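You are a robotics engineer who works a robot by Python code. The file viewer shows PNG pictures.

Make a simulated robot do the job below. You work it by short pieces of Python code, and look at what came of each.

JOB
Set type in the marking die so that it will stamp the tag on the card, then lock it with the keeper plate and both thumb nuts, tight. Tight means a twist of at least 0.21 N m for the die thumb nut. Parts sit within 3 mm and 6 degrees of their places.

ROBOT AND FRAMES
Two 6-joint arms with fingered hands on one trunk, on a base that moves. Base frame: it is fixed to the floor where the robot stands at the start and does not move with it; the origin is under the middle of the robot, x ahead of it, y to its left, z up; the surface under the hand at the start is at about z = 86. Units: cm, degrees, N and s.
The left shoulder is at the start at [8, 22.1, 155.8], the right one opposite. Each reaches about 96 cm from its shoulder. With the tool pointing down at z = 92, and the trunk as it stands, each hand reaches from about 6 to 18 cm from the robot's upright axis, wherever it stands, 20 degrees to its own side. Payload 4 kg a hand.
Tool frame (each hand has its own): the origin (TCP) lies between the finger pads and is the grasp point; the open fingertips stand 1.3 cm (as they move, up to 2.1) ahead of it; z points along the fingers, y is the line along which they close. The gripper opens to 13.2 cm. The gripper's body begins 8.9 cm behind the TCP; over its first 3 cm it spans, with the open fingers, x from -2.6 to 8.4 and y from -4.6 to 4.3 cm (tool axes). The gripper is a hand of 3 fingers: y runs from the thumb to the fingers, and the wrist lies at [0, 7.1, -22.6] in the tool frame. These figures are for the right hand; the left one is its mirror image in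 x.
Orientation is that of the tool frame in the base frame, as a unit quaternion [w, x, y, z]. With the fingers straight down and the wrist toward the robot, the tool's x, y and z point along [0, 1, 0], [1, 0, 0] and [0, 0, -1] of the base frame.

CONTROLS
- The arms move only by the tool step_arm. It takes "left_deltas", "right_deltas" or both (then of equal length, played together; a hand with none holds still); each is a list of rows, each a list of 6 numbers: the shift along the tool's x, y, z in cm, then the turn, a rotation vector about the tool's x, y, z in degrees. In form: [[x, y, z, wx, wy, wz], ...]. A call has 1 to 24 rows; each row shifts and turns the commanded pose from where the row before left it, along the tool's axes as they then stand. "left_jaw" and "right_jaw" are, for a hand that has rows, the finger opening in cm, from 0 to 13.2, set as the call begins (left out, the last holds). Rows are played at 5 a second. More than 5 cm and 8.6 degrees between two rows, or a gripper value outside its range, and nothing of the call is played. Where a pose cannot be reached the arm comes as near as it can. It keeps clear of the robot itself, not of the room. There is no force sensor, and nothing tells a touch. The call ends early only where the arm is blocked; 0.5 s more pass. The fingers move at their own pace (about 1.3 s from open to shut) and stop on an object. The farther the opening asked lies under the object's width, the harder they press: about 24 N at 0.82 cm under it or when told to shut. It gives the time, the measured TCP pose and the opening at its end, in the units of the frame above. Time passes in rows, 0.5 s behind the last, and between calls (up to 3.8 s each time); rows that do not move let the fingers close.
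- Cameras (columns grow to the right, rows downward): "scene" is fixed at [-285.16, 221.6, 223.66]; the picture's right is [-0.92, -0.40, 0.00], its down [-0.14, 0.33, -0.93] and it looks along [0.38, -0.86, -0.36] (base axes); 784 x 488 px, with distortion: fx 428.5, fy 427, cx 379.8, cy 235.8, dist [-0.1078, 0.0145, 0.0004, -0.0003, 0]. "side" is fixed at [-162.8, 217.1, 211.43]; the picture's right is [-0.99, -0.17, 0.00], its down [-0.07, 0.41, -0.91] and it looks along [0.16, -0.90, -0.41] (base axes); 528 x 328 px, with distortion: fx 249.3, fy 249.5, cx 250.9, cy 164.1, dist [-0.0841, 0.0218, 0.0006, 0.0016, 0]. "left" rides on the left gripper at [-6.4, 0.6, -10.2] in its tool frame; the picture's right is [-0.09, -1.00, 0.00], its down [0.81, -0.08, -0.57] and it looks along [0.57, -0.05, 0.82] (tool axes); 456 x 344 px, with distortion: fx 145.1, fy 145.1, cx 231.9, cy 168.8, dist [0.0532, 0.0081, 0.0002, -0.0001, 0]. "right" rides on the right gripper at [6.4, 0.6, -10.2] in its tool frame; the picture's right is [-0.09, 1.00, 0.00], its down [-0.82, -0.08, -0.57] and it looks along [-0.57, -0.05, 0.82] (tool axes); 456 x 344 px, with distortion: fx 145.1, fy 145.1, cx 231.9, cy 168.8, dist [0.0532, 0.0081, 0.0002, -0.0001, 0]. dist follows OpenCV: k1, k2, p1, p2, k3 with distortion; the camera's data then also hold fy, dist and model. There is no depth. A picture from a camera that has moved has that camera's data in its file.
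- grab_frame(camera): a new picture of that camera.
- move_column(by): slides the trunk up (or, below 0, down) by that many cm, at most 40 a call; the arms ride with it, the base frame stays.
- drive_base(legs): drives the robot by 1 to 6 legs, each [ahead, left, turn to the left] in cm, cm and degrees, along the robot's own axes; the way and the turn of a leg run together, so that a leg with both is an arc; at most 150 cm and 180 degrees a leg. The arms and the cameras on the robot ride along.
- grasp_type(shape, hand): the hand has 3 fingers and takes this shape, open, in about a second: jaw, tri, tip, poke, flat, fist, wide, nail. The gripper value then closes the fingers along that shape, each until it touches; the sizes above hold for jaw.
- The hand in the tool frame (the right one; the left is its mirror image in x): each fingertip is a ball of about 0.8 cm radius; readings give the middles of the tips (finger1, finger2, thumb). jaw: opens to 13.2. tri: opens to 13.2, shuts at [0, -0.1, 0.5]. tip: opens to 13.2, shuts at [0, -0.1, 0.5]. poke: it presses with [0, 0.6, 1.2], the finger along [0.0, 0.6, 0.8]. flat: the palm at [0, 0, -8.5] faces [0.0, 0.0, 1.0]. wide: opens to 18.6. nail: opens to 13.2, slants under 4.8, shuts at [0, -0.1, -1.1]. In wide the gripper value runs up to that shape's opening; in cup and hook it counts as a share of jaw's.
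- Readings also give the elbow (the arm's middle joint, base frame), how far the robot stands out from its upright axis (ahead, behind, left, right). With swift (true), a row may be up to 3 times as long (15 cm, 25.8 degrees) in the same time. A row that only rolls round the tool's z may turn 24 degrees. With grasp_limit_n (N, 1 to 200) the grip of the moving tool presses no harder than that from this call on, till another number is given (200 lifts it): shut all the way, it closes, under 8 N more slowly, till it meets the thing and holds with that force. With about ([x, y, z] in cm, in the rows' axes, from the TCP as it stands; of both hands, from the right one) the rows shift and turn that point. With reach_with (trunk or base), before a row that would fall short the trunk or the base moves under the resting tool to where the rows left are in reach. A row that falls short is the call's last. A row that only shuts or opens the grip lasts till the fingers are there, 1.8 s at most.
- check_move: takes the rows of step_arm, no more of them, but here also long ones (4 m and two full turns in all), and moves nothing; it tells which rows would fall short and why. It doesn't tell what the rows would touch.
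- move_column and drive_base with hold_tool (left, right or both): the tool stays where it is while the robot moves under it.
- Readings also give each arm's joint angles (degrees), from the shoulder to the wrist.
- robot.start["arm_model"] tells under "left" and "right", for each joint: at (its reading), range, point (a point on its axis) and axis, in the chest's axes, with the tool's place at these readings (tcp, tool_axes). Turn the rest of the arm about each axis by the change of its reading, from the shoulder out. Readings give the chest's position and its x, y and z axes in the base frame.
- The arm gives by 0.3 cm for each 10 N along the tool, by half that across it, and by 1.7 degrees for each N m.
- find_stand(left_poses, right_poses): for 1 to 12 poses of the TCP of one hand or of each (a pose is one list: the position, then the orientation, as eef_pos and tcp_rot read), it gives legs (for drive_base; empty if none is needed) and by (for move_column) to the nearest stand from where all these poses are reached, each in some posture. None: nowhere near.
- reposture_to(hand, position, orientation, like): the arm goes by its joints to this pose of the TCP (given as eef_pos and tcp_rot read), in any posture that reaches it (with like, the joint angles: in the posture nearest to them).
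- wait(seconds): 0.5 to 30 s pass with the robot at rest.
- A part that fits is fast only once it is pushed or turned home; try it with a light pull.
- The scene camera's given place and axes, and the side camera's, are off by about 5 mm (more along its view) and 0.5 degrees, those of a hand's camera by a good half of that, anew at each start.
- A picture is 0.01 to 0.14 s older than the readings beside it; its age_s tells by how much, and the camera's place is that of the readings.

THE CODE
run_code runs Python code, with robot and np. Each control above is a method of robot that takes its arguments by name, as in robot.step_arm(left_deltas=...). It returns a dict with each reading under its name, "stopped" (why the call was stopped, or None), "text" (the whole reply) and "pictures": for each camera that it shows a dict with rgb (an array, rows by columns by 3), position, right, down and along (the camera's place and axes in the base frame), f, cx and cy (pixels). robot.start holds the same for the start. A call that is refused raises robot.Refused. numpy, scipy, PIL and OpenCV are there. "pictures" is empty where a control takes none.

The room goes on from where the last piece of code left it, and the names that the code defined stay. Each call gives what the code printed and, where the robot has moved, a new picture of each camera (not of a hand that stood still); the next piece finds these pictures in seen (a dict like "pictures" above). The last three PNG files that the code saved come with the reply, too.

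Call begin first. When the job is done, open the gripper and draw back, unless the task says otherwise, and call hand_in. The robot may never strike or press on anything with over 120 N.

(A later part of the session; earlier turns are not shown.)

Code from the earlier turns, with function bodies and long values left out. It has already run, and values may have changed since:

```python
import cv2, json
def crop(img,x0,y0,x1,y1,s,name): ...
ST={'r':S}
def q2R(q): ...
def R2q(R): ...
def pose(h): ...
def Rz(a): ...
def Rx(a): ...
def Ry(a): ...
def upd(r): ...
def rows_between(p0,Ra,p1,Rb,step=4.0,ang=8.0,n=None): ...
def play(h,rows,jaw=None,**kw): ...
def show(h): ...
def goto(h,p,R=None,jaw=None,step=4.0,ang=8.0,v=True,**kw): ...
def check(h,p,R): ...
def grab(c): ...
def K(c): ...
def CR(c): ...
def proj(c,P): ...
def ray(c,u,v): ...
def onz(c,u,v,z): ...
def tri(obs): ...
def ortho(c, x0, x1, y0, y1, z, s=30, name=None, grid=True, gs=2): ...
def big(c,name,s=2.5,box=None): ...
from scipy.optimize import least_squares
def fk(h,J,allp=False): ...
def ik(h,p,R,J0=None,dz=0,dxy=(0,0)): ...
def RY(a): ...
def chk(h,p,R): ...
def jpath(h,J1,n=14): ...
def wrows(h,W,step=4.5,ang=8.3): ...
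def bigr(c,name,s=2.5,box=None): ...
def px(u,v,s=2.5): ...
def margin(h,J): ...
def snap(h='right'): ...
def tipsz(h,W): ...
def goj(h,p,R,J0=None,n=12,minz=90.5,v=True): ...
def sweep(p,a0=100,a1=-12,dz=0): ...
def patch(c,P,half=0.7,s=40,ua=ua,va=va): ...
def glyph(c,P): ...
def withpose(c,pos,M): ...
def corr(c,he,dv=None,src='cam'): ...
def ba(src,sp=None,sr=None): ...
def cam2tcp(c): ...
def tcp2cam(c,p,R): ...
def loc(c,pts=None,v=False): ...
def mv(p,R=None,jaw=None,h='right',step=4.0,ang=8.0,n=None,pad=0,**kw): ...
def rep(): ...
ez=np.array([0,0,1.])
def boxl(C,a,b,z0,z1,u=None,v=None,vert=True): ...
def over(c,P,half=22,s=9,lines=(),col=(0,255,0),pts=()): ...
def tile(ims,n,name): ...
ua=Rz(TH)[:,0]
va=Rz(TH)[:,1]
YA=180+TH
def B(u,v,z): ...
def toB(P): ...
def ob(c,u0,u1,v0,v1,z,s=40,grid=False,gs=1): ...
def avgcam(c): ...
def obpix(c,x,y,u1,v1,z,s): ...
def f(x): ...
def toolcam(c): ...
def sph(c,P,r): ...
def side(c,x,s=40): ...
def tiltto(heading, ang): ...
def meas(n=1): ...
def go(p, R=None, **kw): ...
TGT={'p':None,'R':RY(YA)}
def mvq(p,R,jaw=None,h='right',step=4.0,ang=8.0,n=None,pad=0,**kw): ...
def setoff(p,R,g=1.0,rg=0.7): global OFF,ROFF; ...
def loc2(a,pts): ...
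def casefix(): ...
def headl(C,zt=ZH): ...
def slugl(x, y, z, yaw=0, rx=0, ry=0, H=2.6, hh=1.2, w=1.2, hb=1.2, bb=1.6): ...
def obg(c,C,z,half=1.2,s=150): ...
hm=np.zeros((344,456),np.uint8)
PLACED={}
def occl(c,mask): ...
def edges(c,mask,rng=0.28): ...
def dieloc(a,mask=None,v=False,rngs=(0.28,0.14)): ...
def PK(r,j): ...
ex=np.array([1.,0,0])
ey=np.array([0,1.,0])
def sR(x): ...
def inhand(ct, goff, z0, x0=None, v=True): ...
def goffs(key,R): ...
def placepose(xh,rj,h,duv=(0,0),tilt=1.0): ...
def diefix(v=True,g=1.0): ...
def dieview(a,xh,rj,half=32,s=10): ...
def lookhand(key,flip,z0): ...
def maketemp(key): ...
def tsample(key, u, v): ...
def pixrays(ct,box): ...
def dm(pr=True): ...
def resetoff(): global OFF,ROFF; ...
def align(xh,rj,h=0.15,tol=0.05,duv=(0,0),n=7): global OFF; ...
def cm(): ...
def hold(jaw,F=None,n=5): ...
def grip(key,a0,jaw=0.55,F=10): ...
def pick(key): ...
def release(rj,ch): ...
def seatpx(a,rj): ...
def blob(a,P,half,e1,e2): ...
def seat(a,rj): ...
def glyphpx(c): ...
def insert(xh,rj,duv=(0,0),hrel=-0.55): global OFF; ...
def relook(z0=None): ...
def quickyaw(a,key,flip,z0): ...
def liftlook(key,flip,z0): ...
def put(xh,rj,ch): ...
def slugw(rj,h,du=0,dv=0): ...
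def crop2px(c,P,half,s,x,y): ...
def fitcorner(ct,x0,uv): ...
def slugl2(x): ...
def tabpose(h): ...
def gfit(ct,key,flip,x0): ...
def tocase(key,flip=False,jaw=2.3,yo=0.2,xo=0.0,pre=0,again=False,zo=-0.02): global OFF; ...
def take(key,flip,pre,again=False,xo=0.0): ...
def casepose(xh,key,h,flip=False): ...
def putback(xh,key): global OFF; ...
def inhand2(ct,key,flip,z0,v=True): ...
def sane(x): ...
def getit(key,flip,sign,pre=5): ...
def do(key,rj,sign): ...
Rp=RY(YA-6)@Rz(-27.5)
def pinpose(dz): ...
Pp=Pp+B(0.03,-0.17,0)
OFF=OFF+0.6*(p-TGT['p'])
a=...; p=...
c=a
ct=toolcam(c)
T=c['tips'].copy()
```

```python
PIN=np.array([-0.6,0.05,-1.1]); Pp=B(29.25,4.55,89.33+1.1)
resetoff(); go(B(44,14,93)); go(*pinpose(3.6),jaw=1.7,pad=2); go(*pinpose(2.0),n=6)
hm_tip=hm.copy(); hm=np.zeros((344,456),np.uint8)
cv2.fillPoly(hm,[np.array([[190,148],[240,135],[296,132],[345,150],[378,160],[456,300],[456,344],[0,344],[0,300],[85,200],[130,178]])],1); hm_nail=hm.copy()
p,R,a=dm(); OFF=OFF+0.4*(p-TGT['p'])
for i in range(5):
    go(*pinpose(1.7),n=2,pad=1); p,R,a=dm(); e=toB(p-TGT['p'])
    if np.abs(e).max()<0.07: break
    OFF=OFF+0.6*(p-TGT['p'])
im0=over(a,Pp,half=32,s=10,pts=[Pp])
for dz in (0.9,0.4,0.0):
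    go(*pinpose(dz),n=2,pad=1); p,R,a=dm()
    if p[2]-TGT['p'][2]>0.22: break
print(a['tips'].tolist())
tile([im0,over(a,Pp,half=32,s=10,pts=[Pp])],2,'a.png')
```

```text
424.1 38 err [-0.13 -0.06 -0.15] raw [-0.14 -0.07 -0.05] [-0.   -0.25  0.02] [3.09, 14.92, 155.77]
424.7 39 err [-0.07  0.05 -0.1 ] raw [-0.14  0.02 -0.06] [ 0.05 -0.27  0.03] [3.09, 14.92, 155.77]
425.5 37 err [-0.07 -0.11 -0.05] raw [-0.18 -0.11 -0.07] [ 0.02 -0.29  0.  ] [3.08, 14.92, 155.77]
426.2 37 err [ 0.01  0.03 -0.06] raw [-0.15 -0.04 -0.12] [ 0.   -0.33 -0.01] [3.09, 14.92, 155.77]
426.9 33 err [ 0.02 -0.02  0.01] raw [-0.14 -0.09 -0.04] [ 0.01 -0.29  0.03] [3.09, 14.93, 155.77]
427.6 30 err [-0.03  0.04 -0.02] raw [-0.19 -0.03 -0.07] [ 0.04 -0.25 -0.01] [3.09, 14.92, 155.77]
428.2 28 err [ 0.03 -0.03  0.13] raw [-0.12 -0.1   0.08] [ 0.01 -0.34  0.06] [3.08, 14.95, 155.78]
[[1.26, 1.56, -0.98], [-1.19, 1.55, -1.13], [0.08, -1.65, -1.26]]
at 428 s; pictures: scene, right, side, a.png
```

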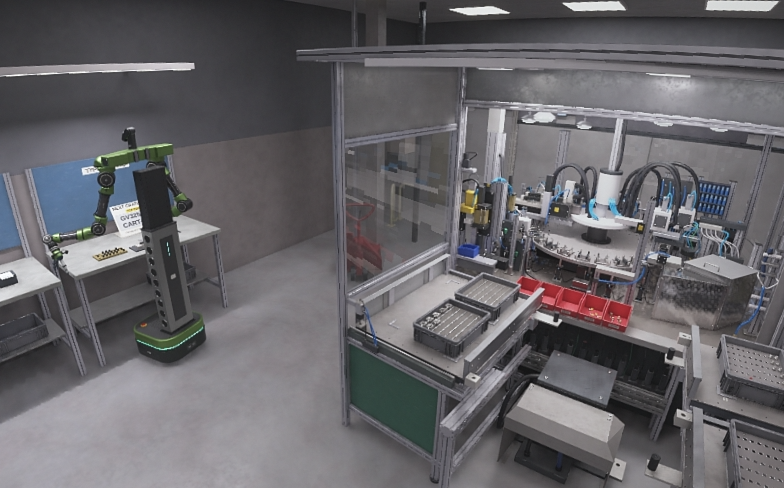

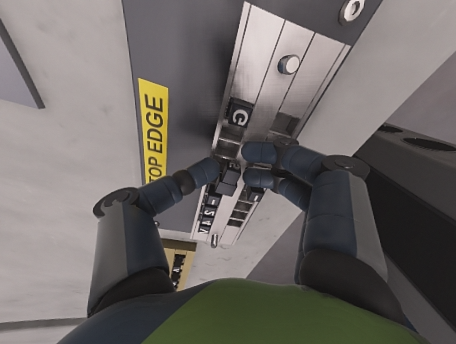

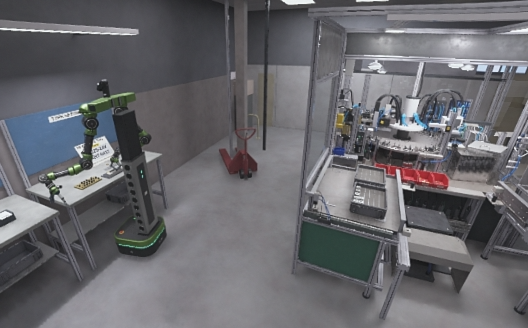

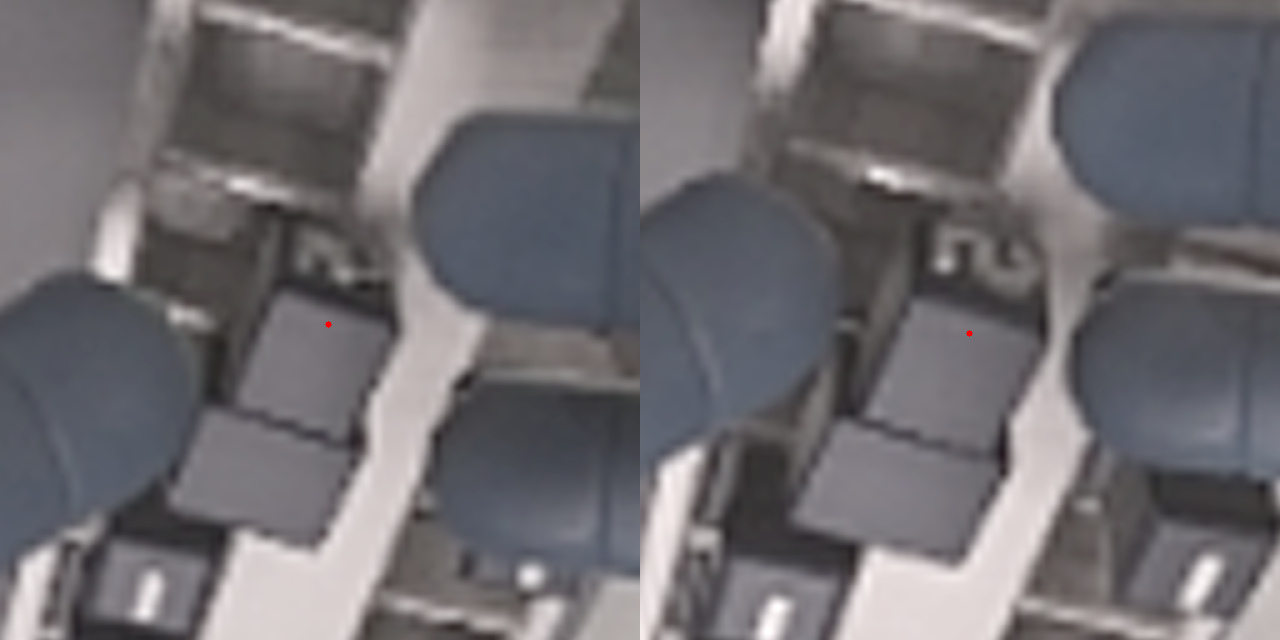

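```python
go(*pinpose(0.05),n=1); hold(0,5,n=8); p,R,a1=dm(); print(a1['tips'].tolist(),a1['gap'])
go(*pinpose(0.8),n=3,pad=2); p,R,a2=dm(); print(a2['tips'].tolist(),a2['gap'])
tile([over(toolcam(x),PIN,half=32,s=10) for x in (a1,a2)],2,'a.png')
```

```text
431.1 30 err [-0.06 -0.01  0.05] raw [-0.22 -0.08 -0.01] [ 0.07 -0.31  0.14] [3.09, 14.97, 155.77]
[[1.25, 0.6, -1.21], [-1.28, 0.94, -0.98], [0.04, -1.43, -1.22]] 0.53
432.2 30 err [-0.01 -0.02 -0.09] raw [-0.17 -0.09 -0.14] [-0.   -0.29  0.06] [3.09, 14.93, 155.77]
[[1.25, 0.6, -1.21], [-1.28, 0.94, -0.98], [0.04, -1.43, -1.22]] 0.5
at 432 s; pictures: scene, right, side, a.png
```

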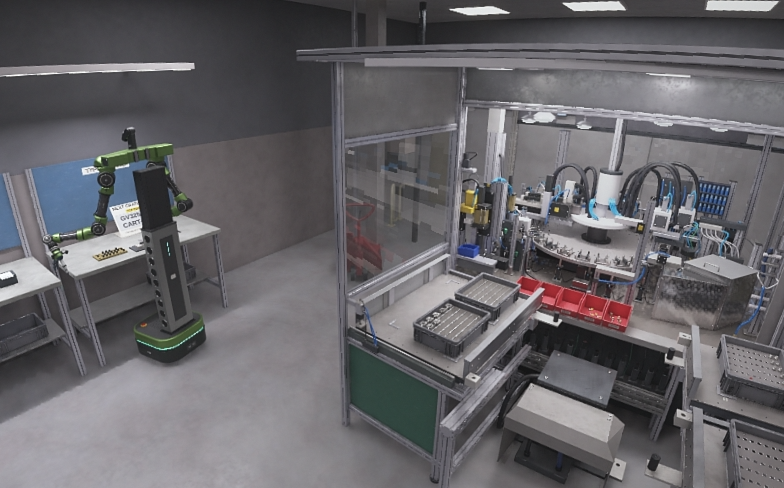

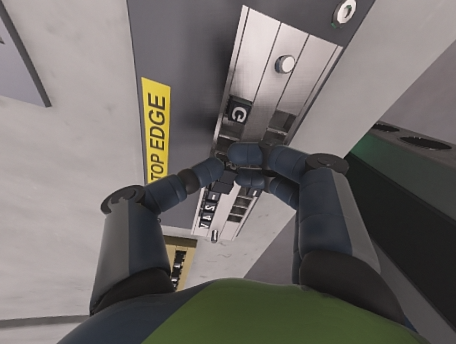

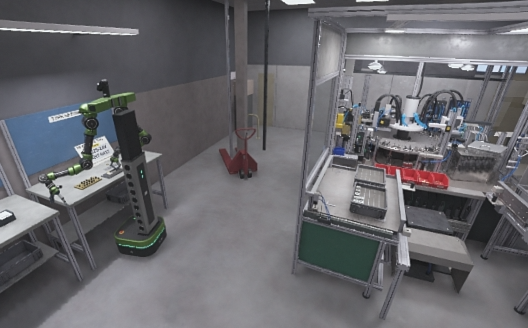

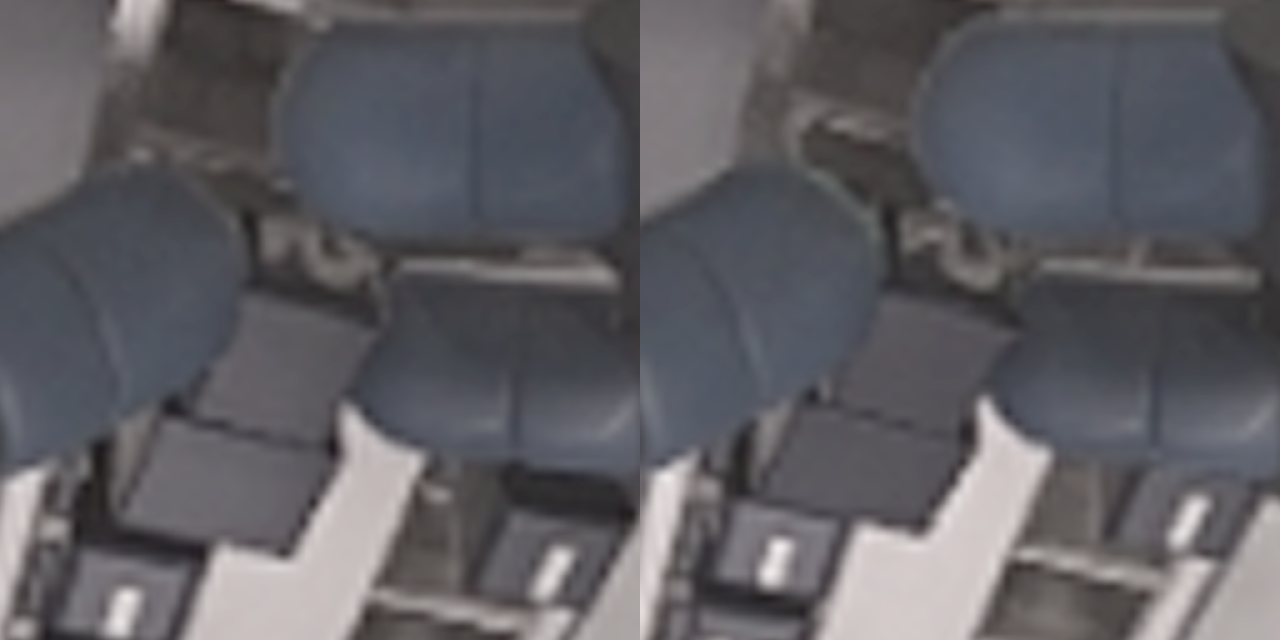

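```python
ims=[]
go(*pinpose(3.4),step=0.6); c=snap(); ims.append(over(toolcam(c),PIN,half=32,s=7)); resetoff()
Pp=B(44,14,TGT['p'][2]+1.1); go(*pinpose(0),step=2.5); c=snap(); ims.append(over(toolcam(c),PIN,half=32,s=7))
Pp=B(44,14,85.9+3.3); go(*pinpose(0),step=1,pad=3); c=snap(); ims.append(over(toolcam(c),PIN,half=32,s=7)); print(c['tips'],c['gap'])
tile(ims,3,'a.png')
```

```text
[[ 1.25  0.6  -1.21]
 [-1.28  0.94 -0.98]
 [ 0.04 -1.43 -1.22]] 0.5
at 437 s; pictures: scene, right, side, a.png
```

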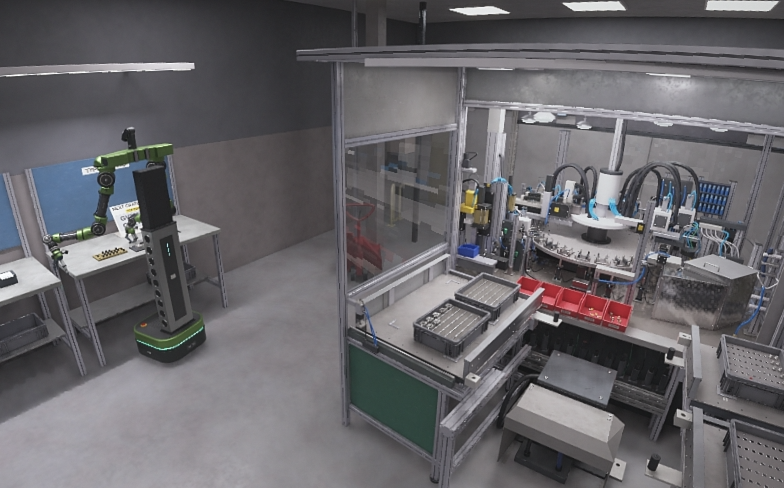

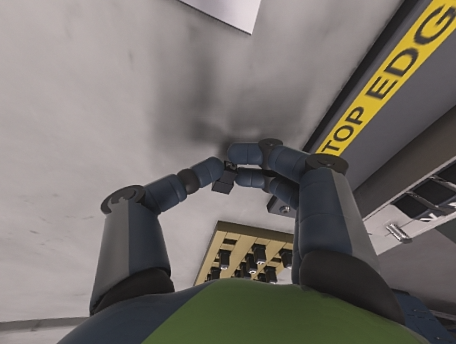

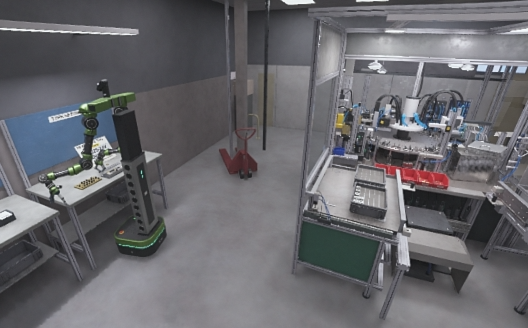

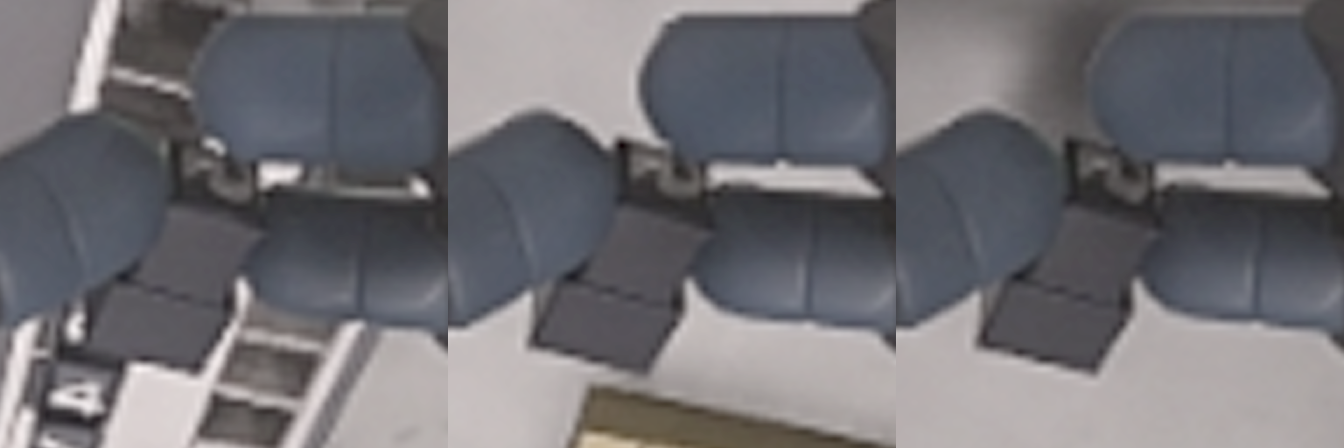

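```python
Pp=B(44,14,85.9+3.05); go(*pinpose(0),n=2); ims=[]
ref=snap()
for F in (3.0,2.0,1.4):
    hold(0,F,n=8); c=snap(); print(F,c['tips'].tolist(),c['gap']); ims.append(over(toolcam(c),PIN,half=32,s=7))
    d=np.abs(c['rgb'][180:196,208:236].astype(float)-ref['rgb'][180:196,208:236]).mean(); print(d)
    if d>25: break
tile(ims,3,'a.png')
```

```text
3.0 [[1.25, 0.6, -1.21], [-1.22, 1.0, -1.0], [0.02, -1.28, -1.29]] 0.58
6.84375
2.0 [[1.24, 0.66, -1.19], [-1.26, 0.89, -1.03], [0.0, -1.42, -1.21]] 0.56
31.113839285714285
at 441 s; pictures: scene, side, a.png
```

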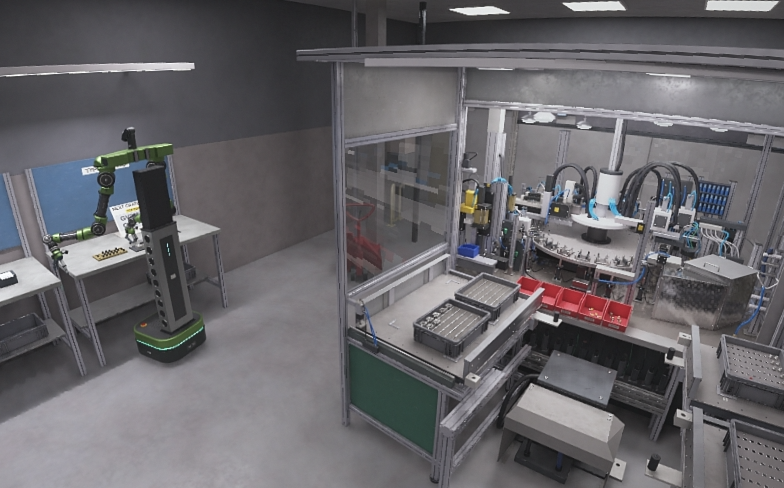

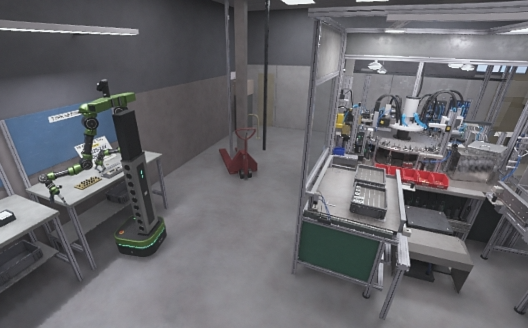

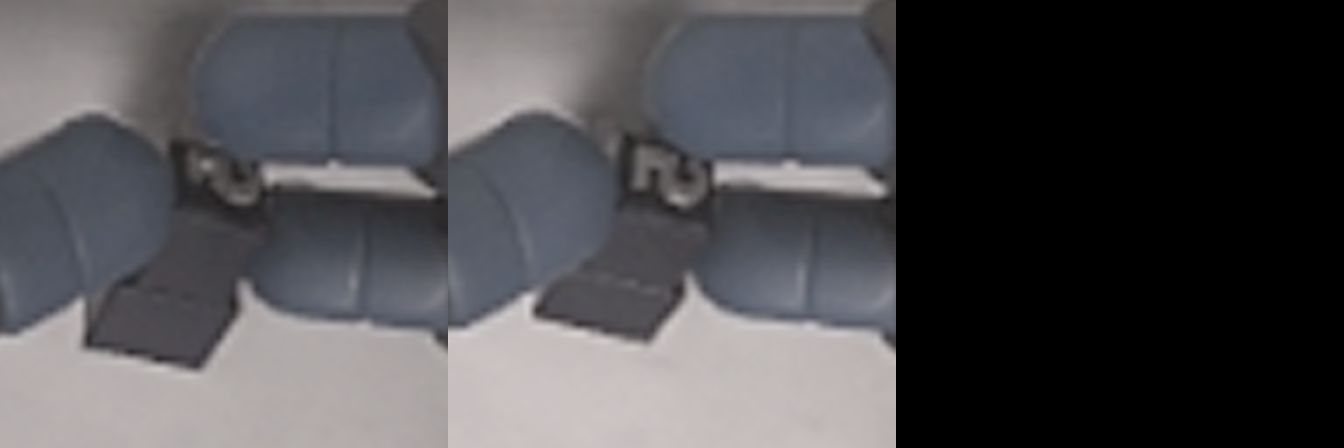

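```python
ims=[]
for F in (1.5,1.1):
    hold(0,F,n=10); c=snap(); print(F,c['tips'].tolist(),c['gap']); ims.append(over(toolcam(c),PIN,half=32,s=9))
hold(0,3,n=4); c=snap(); ims.append(over(toolcam(c),PIN,half=32,s=9))
tile(ims,3,'a.png')
```

```text
1.5 [[1.24, 0.66, -1.19], [-1.26, 0.89, -1.03], [0.0, -1.42, -1.21]] 0.52
1.1 [[1.2, 0.59, -1.12], [-1.26, 0.89, -1.03], [0.0, -1.42, -1.21]] 0.55
at 446 s; pictures: scene, side, a.png
```

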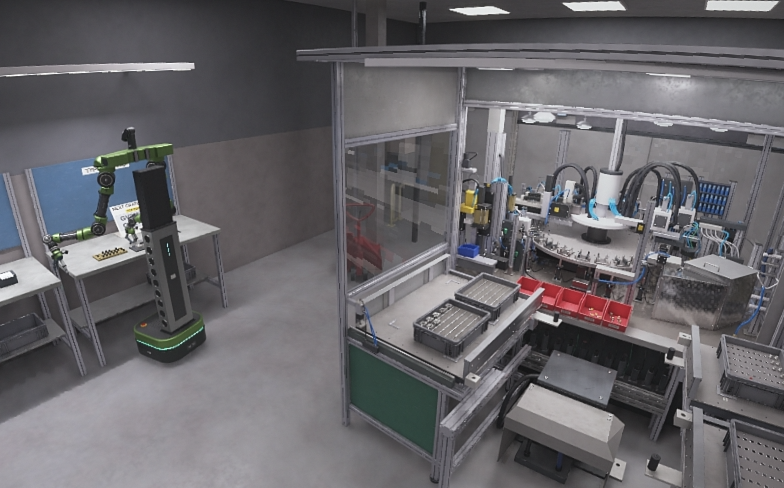

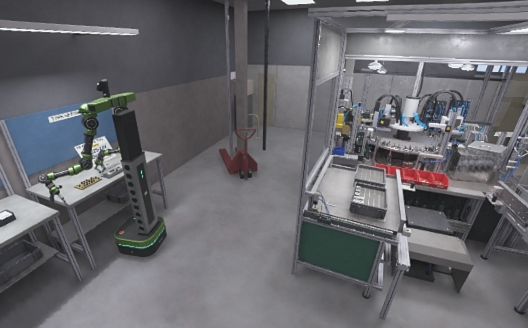

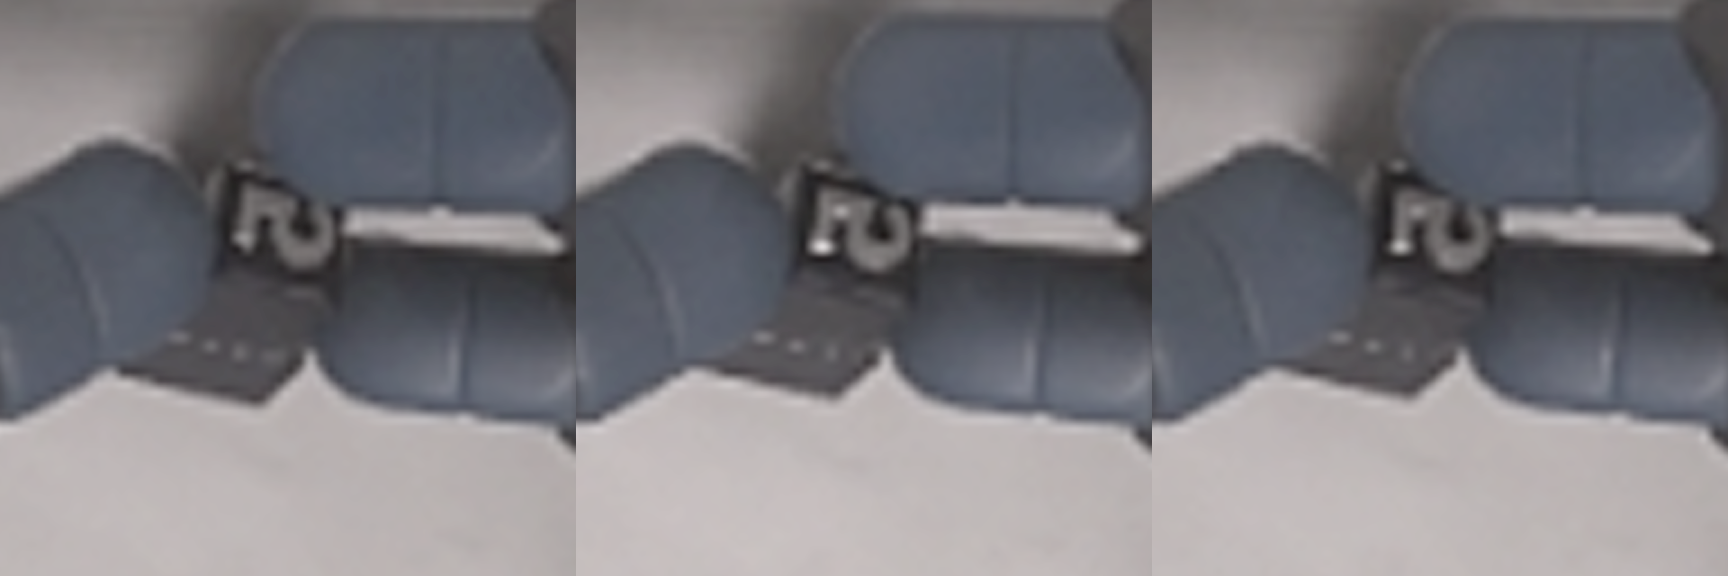

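```python
ct=toolcam(c)
pts=[((-.6,.8,2.85),(256,399)),((.58,-.58,.1),(230,160)),((-.58,-.58,.1),(222,268)),((-.58,.58,.1),(341,293))]
lines_=[((-.6,-.5,1.47),(-.6,.5,1.47),[(183,340),(263,357)]),((-.6,-.8,2.85),(-.6,.8,2.85),[(130,370)]),((-.6,.8,1.47),(-.6,.8,2.85),[(300,362)])]
def SRr(w): return Rz(w[3])@Ry(w[4])@Rx(w[5])
def f(w):
    R=SRr(w); o=[]
    for q,uv in pts: o+=list(proj(ct,w[:3]+R@np.array(q))-crop2px(ct,PIN,32,9,*uv))
    for q0,q1,us in lines_:
        a=proj(ct,w[:3]+R@np.array(q0)); b=proj(ct,w[:3]+R@np.array(q1)); t=(b-a)/np.linalg.norm(b-a)
        for uv in us: d=crop2px(ct,PIN,32,9,*uv)-a; o.append(d[0]*t[1]-d[1]*t[0])
    # pinch point near the mid plane of the head
    o.append(((R.T@(np.array([-.63,-.25,-1.12])-w[:3]))[2]-0.5)*2); o.append(w[5]/8)
    return np.array(o)
s=least_squares(f,[-.3,0,-1.2,27,-55,0]); w=s.x; print(w,np.round(s.fun,1)); Rs=SRr(w); print('pinch in type',Rs.T@(np.array([-.63,-.25,-1.12])-w[:3]))
L=[(w[:3]+Rs@a_,w[:3]+Rs@b_) for a_,b_ in boxl([0,0],1.17,1.17,.1,1.47,ex,ey)+boxl([0,0],1.2,1.6,1.47,2.85,ex,ey)]
tile([over(ct,PIN,half=32,s=9,lines=L)],1,'a.png')
nax=Rp@Rz(27.5)[:,1]
for yaw in (0,-20,-40):
    for t in (25,37,45):
        Rt=Rz(yaw)@Rp@Rz(27.5)@Ry(t)@Rz(-27.5)
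        print(yaw,t,'axis',toB(Rt@Rs[:,2]),chk('right',B(44,12,88.4)-Rt@PIN,Rt))
```

```text
[ -0.19   0.04  -0.56  18.68 -62.24   8.94] [ 0.2  0.5  0.3 -0.5 -0.7  0.1 -0.2  1.  -1.  -0.7  0.4 -0.3 -0.6  1.1]
pinch in type [-0.73 -0.1   0.21]
0 25 axis [ 0.08  0.6  -0.79] (array([ -29.,   -3.,    0.,   85.,  -31.,  -62., -158.]), 0)
0 37 axis [ 0.06  0.43 -0.9 ] (array([ -33.,    3.,    0.,   75.,  -38.,  -70., -157.]), 0)
0 45 axis [ 0.05  0.3  -0.95] (array([ -35.,    7.,    0.,   67.,  -43.,  -74., -156.]), 0)
-20 25 axis [ 0.28  0.54 -0.79] (array([ -28.,    1.,    0.,   80.,  -35.,  -72., -141.]), 0)
-20 37 axis [ 0.21  0.38 -0.9 ] (array([ -30.,    9.,    0.,   68.,  -38.,  -80., -142.]), 0)
-20 45 axis [ 0.15  0.26 -0.95] (array([ -31.,   14.,    0.,   58.,  -41.,  -83., -143.]), 0)
-40 25 axis [ 0.45  0.41 -0.79] (array([ -26.,    5.,    0.,   75.,  -35.,  -82., -126.]), 0)
-40 37 axis [ 0.32  0.29 -0.9 ] (array([ -26.,   14.,    0.,   61.,  -36.,  -88., -129.]), 0)
-40 45 axis [ 0.23  0.2  -0.95] (array([ -27.,   20.,    0.,   49.,  -37.,  -90., -130.]), 0)
at 446 s; pictures: a.png
```

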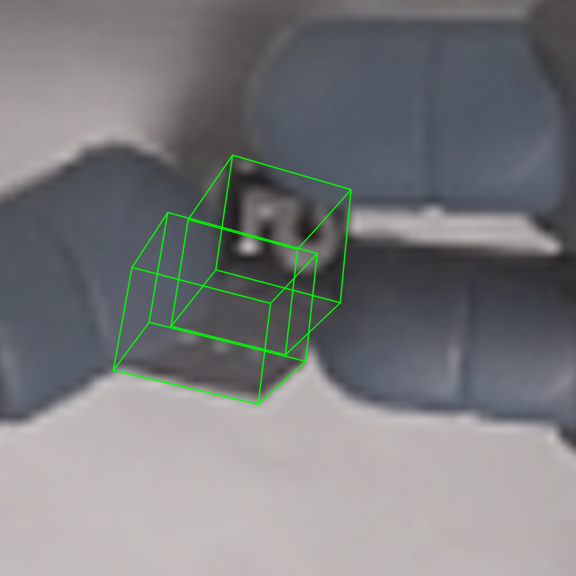

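```python
corners=np.array([w[:3]+Rs@np.array([sx*.6,sy*.8,2.85]) for sx in (1,-1) for sy in (1,-1)])
def tiltR(t): return Rp@Rz(27.5)@Ry(t)@Rz(-27.5)
Rt=tiltR(50); low=(corners@Rt.T)[:,2].min(); print(toB(Rt@Rs[:,2]),low)
def standpose(h): 
    p=B(44,11,0)-Rt@corners.mean(0); p[2]=85.9+h-low; return p,Rt
hold(0,5,n=2); go(*standpose(1.6),ang=5,pad=1); ims=[]
c=snap(); ims.append(over(toolcam(c),PIN,half=32,s=6)); ref=c
for h in (0.6,0.35,0.15,0,-0.15,-0.3):
    go(*standpose(h),n=2,pad=1); p,R,a=meas(); d=np.abs(a['rgb'][155:185,222:240].astype(float)-ref['rgb'][155:185,222:240]).mean()
    print(h,toB(p-TGT['p']),ST['r']['chest position'],round(d,1)); ims.append(over(toolcam(a),PIN,half=32,s=6))
    if p[2]-TGT['p'][2]>0.12: break
tile(ims,4,'a.png')
```

```text
[ 0.04  0.21 -0.98] -2.690371397562516
0.6 [-0.15  0.22 -0.2 ] [3.28, 15.03, 155.85] 2.9
0.35 [-0.13  0.11 -0.17] [3.27, 15.02, 155.85] 5.7
0.15 [-0.12  0.01 -0.09] [3.27, 15.02, 155.85] 4.2
0 [-0.15  0.04 -0.14] [3.27, 15.02, 155.85] 8.2
-0.15 [-0.11 -0.   -0.24] [3.27, 15.02, 155.85] 8.5
-0.3 [-0.08  0.09 -0.17] [3.26, 15.03, 155.85] 9.1
at 454 s; pictures: scene, right, side, a.png
```

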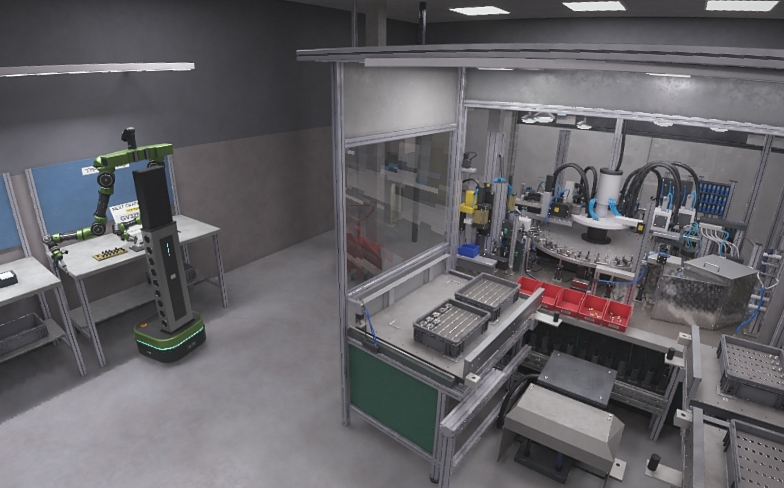

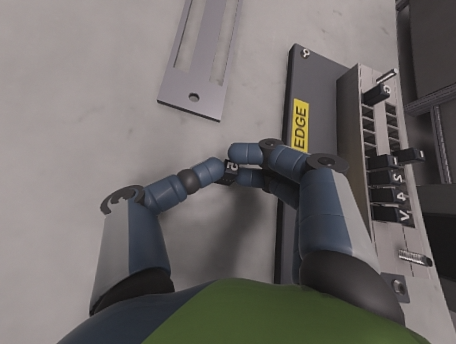

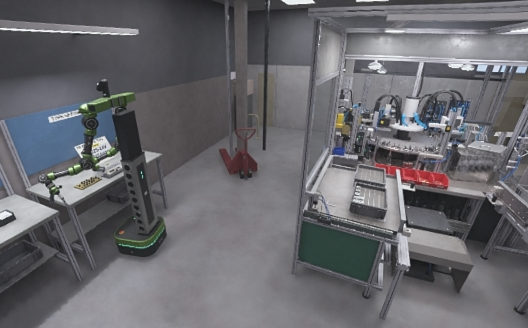

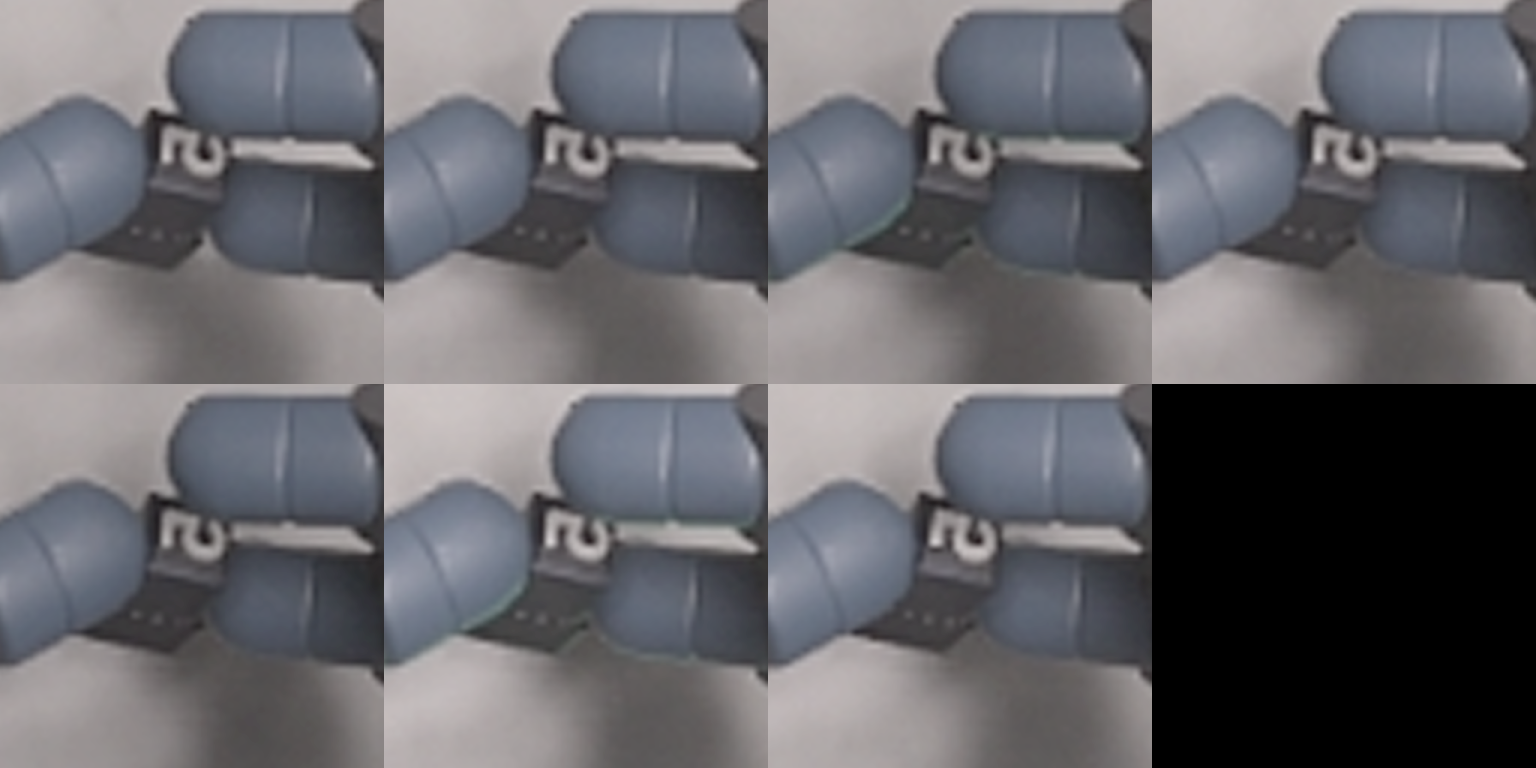

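```python
ims=[]; ref=a
for h in (-0.45,-0.6,-0.75,-0.9,-1.05,-1.2):
    go(*standpose(h),n=1,pad=2); p,R,a=meas(); d=np.abs(a['rgb'][155:185,222:240].astype(float)-ref['rgb'][155:185,222:240]).mean()
    print(h,toB(p-TGT['p']),ST['r']['chest position'],round(d,1)); ims.append(over(toolcam(a),PIN,half=32,s=6))
    if p[2]-TGT['p'][2]>0.06 or d>9 or ST['r']['chest position'][0]<3.2: break
tile(ims,3,'a.png')
```

```text
-0.45 [-0.08  0.07 -0.1 ] [3.25, 15.03, 155.85] 5.5
-0.6 [ 0.01  0.08 -0.15] [3.26, 15.03, 155.85] 9.6
at 455 s; pictures: scene, side, a.png
```

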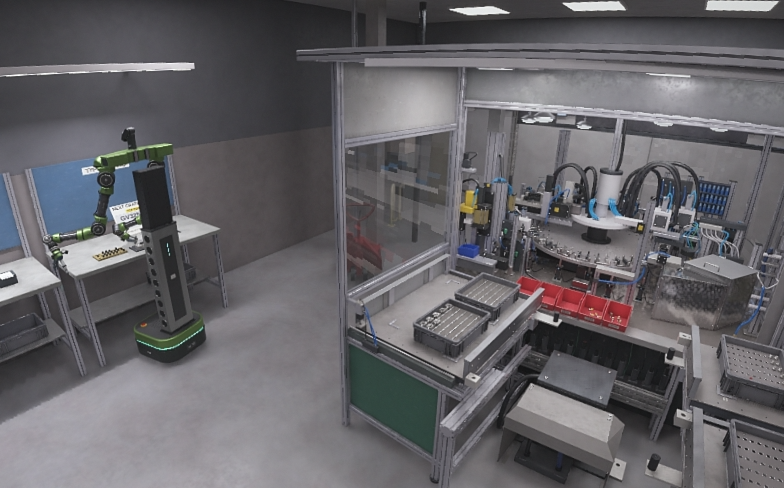

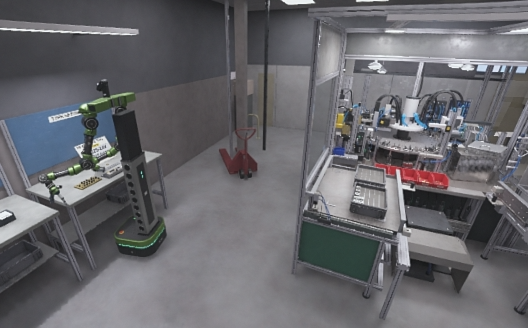

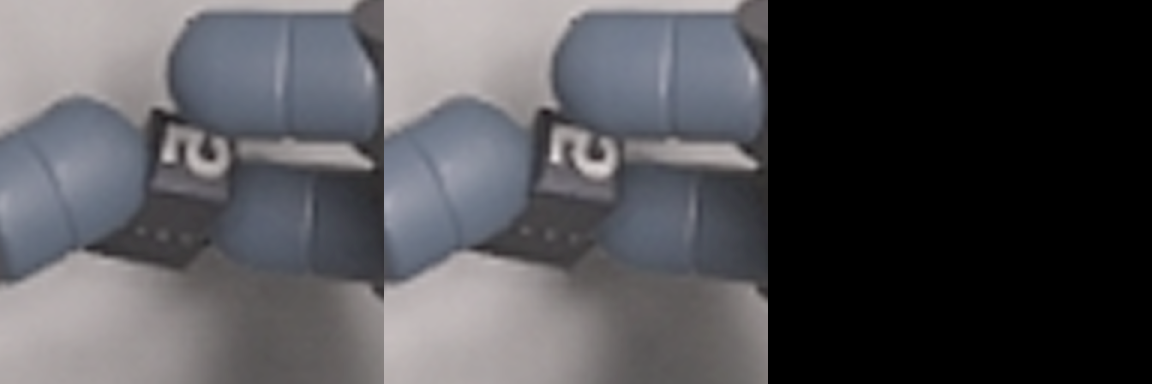

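```python
hold(1.5,n=4); c1=snap(); hold(3.2,n=4); c2=snap()
tile([over(toolcam(c),PIN,half=40,s=7) for c in (c1,c2)],2,'a.png')
```

```text
at 458 s; pictures: scene, right, side, a.png
```

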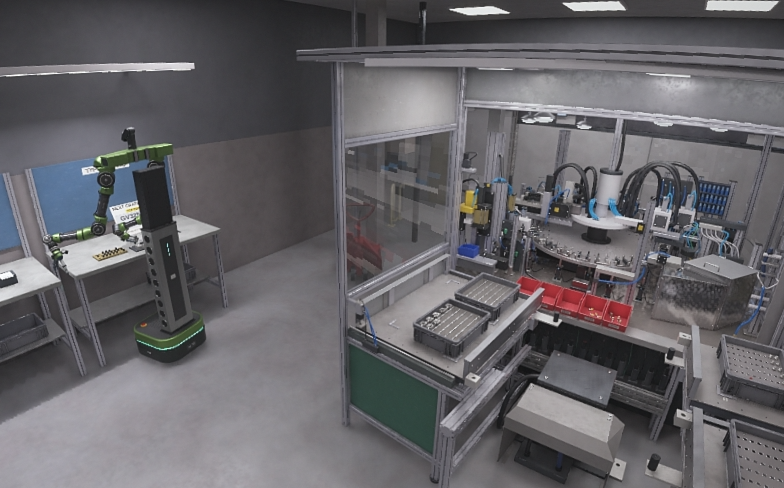

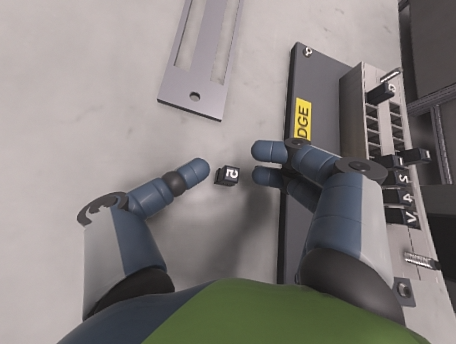

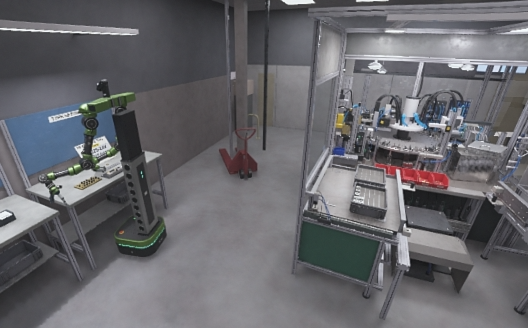

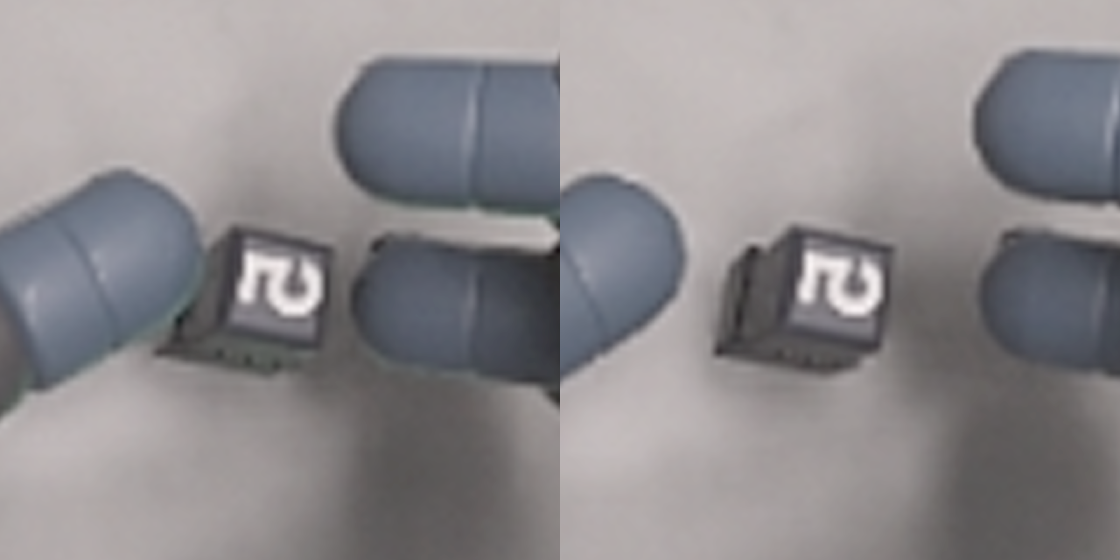

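```python
p,R,a=meas(); Q=blob(a,onz(a,*crop2px(toolcam(a),PIN,40,7,842-560,283),88.75),0.62,ua,va); print(toB(Q))
go(TGT['p']+[0,0,5],step=1.2); go(Q+[0,0,6],RY(YA)); upd(robot.grasp_type(shape='tip',hand='right')); hm=hm_tip; hold(2.3,n=8)
PLACED.pop((0,4)); PLACED.pop((0,5))
def locate_free(Q,key):
    ob_=[]; ys=[]
    for dv,du,z in ((8,0,92.3),(4,0,92),(0.5,0,92)):
        go(np.r_[Q[:2],0]+B(du,dv,z),RY(YA),pad=2); p,R,a=meas(); G_=blob(a,Q,0.62,ua,va); ob_.append((a,*proj(a,G_)))
        ct=toolcam(a); Gt=R.T@(G_-p); ys.append(gfit(ct,key,False,np.r_[Gt,0,0,0])[3])
    P,e=tri(ob_); print(toB(P),e,ys); return P,np.median(ys),ob_[1][0]
P,yw,a=locate_free(Q,(1,1)); tile([obg(a,P,P[2])],1,'a.png')
```

```text
[43.98 11.24 88.75]
[43.91 11.35 88.78] [array([-0., -0.]), array([ 0.7, -0. ]), array([-0.6,  0.1])] [np.float64(0.5166724633462074), np.float64(0.6913556126464422), np.float64(1.169941426324605)]
at 469 s; pictures: scene, right, side, a.png
```

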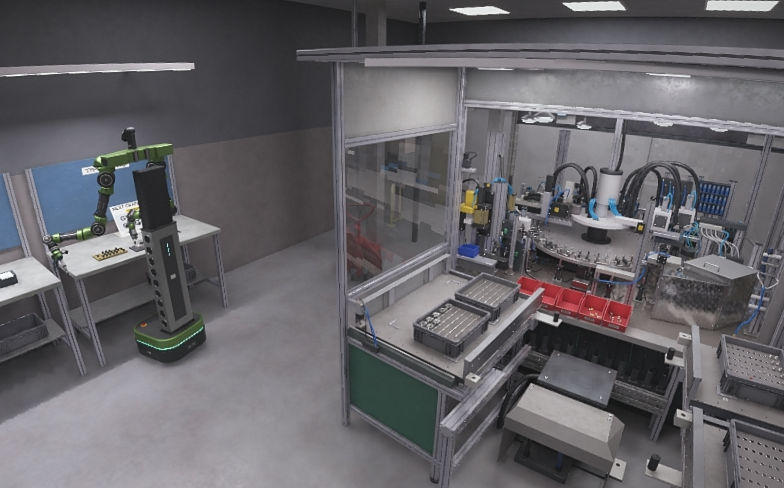

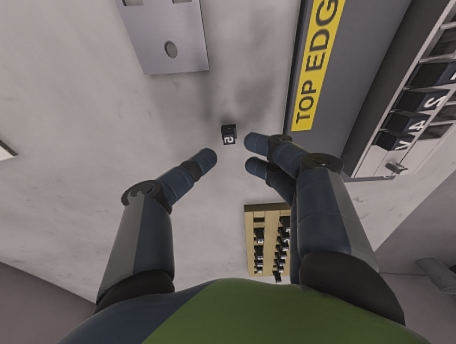

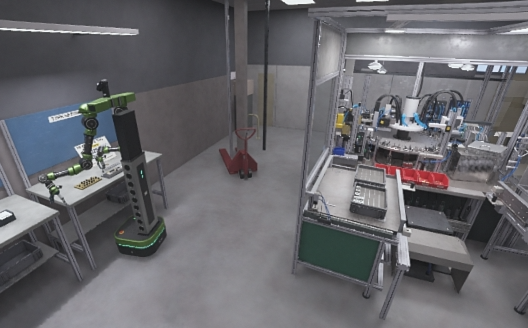

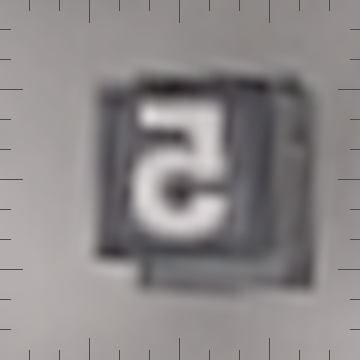

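```python
key=(1,1); P[2]=88.76
def freegrip(key,P,yw,pre,zo=-0.05,first=True,F=6):
    global OFF
    R=RY(YA)@Rz(yw-pre); T=P-0.2*R[:,1]
    if first:
        resetoff(); go([T[0],T[1],P[2]+2],R,jaw=2.3,n=4); go([T[0],T[1],P[2]+1.2],R,n=4)
    for i in range(6):
        go([T[0],T[1],P[2]+zo],R,n=3 if i==0 else 1,pad=1); p,_,a=meas(); ez_=p[2]-TGT['p'][2]; z0=p[2]-P[2]
        g=quickyaw(a,key,False,z0); 
        if abs(g[0])<0.04 and abs(g[1]-0.2)<0.1 and abs(ez_)<0.07: break
        OFF=OFF+0.6*(-g[0]*R[:,0]-(g[1]-.2)*R[:,1]+ez_*ez)
    print('  before',g[:4])
    hold(0,F,n=8); p,R,a1=meas(); z0=0.5*(z0+p[2]-P[2]); x=quickyaw(a1,key,False,z0); print('  grip',a1['tips'].tolist(),a1['gap'],x[:4])
    return x,z0,a1
x,z0,a1=freegrip(key,P,yw,4); ims=[over(toolcam(a1),[0,0,1],half=26,s=7)]
p0=TGT['p'].copy()
for d in ([0,0,.7],[0,2,.7],[2,0,.7],[0,0,.7]):
    go(p0+B(*d),pad=2); c=snap(); print(quickyaw(c,key,False,z0)[:4],c['tips'][:,1])
ims.append(over(toolcam(c),[0,0,1],half=26,s=7)); tile(ims,2,'a.png')
```

```text
before [-0.03  0.12 -0.08  3.97]
  grip [[1.22, 0.95, 0.53], [-1.19, 1.29, 0.53], [0.01, -0.93, 0.43]] 0.53 [-0.07  0.34 -0.07  9.06]
[-0.03  0.33 -0.07  9.87] [ 0.95  1.29 -0.93]
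[-0.03  0.33 -0.07 10.01] [ 0.95  1.29 -0.93]
[-0.03  0.33 -0.07  9.92] [ 0.95  1.29 -0.93]
[-0.03  0.33 -0.07 10.54] [ 0.95  1.29 -0.93]
at 479 s; pictures: scene, right, side, a.png
```

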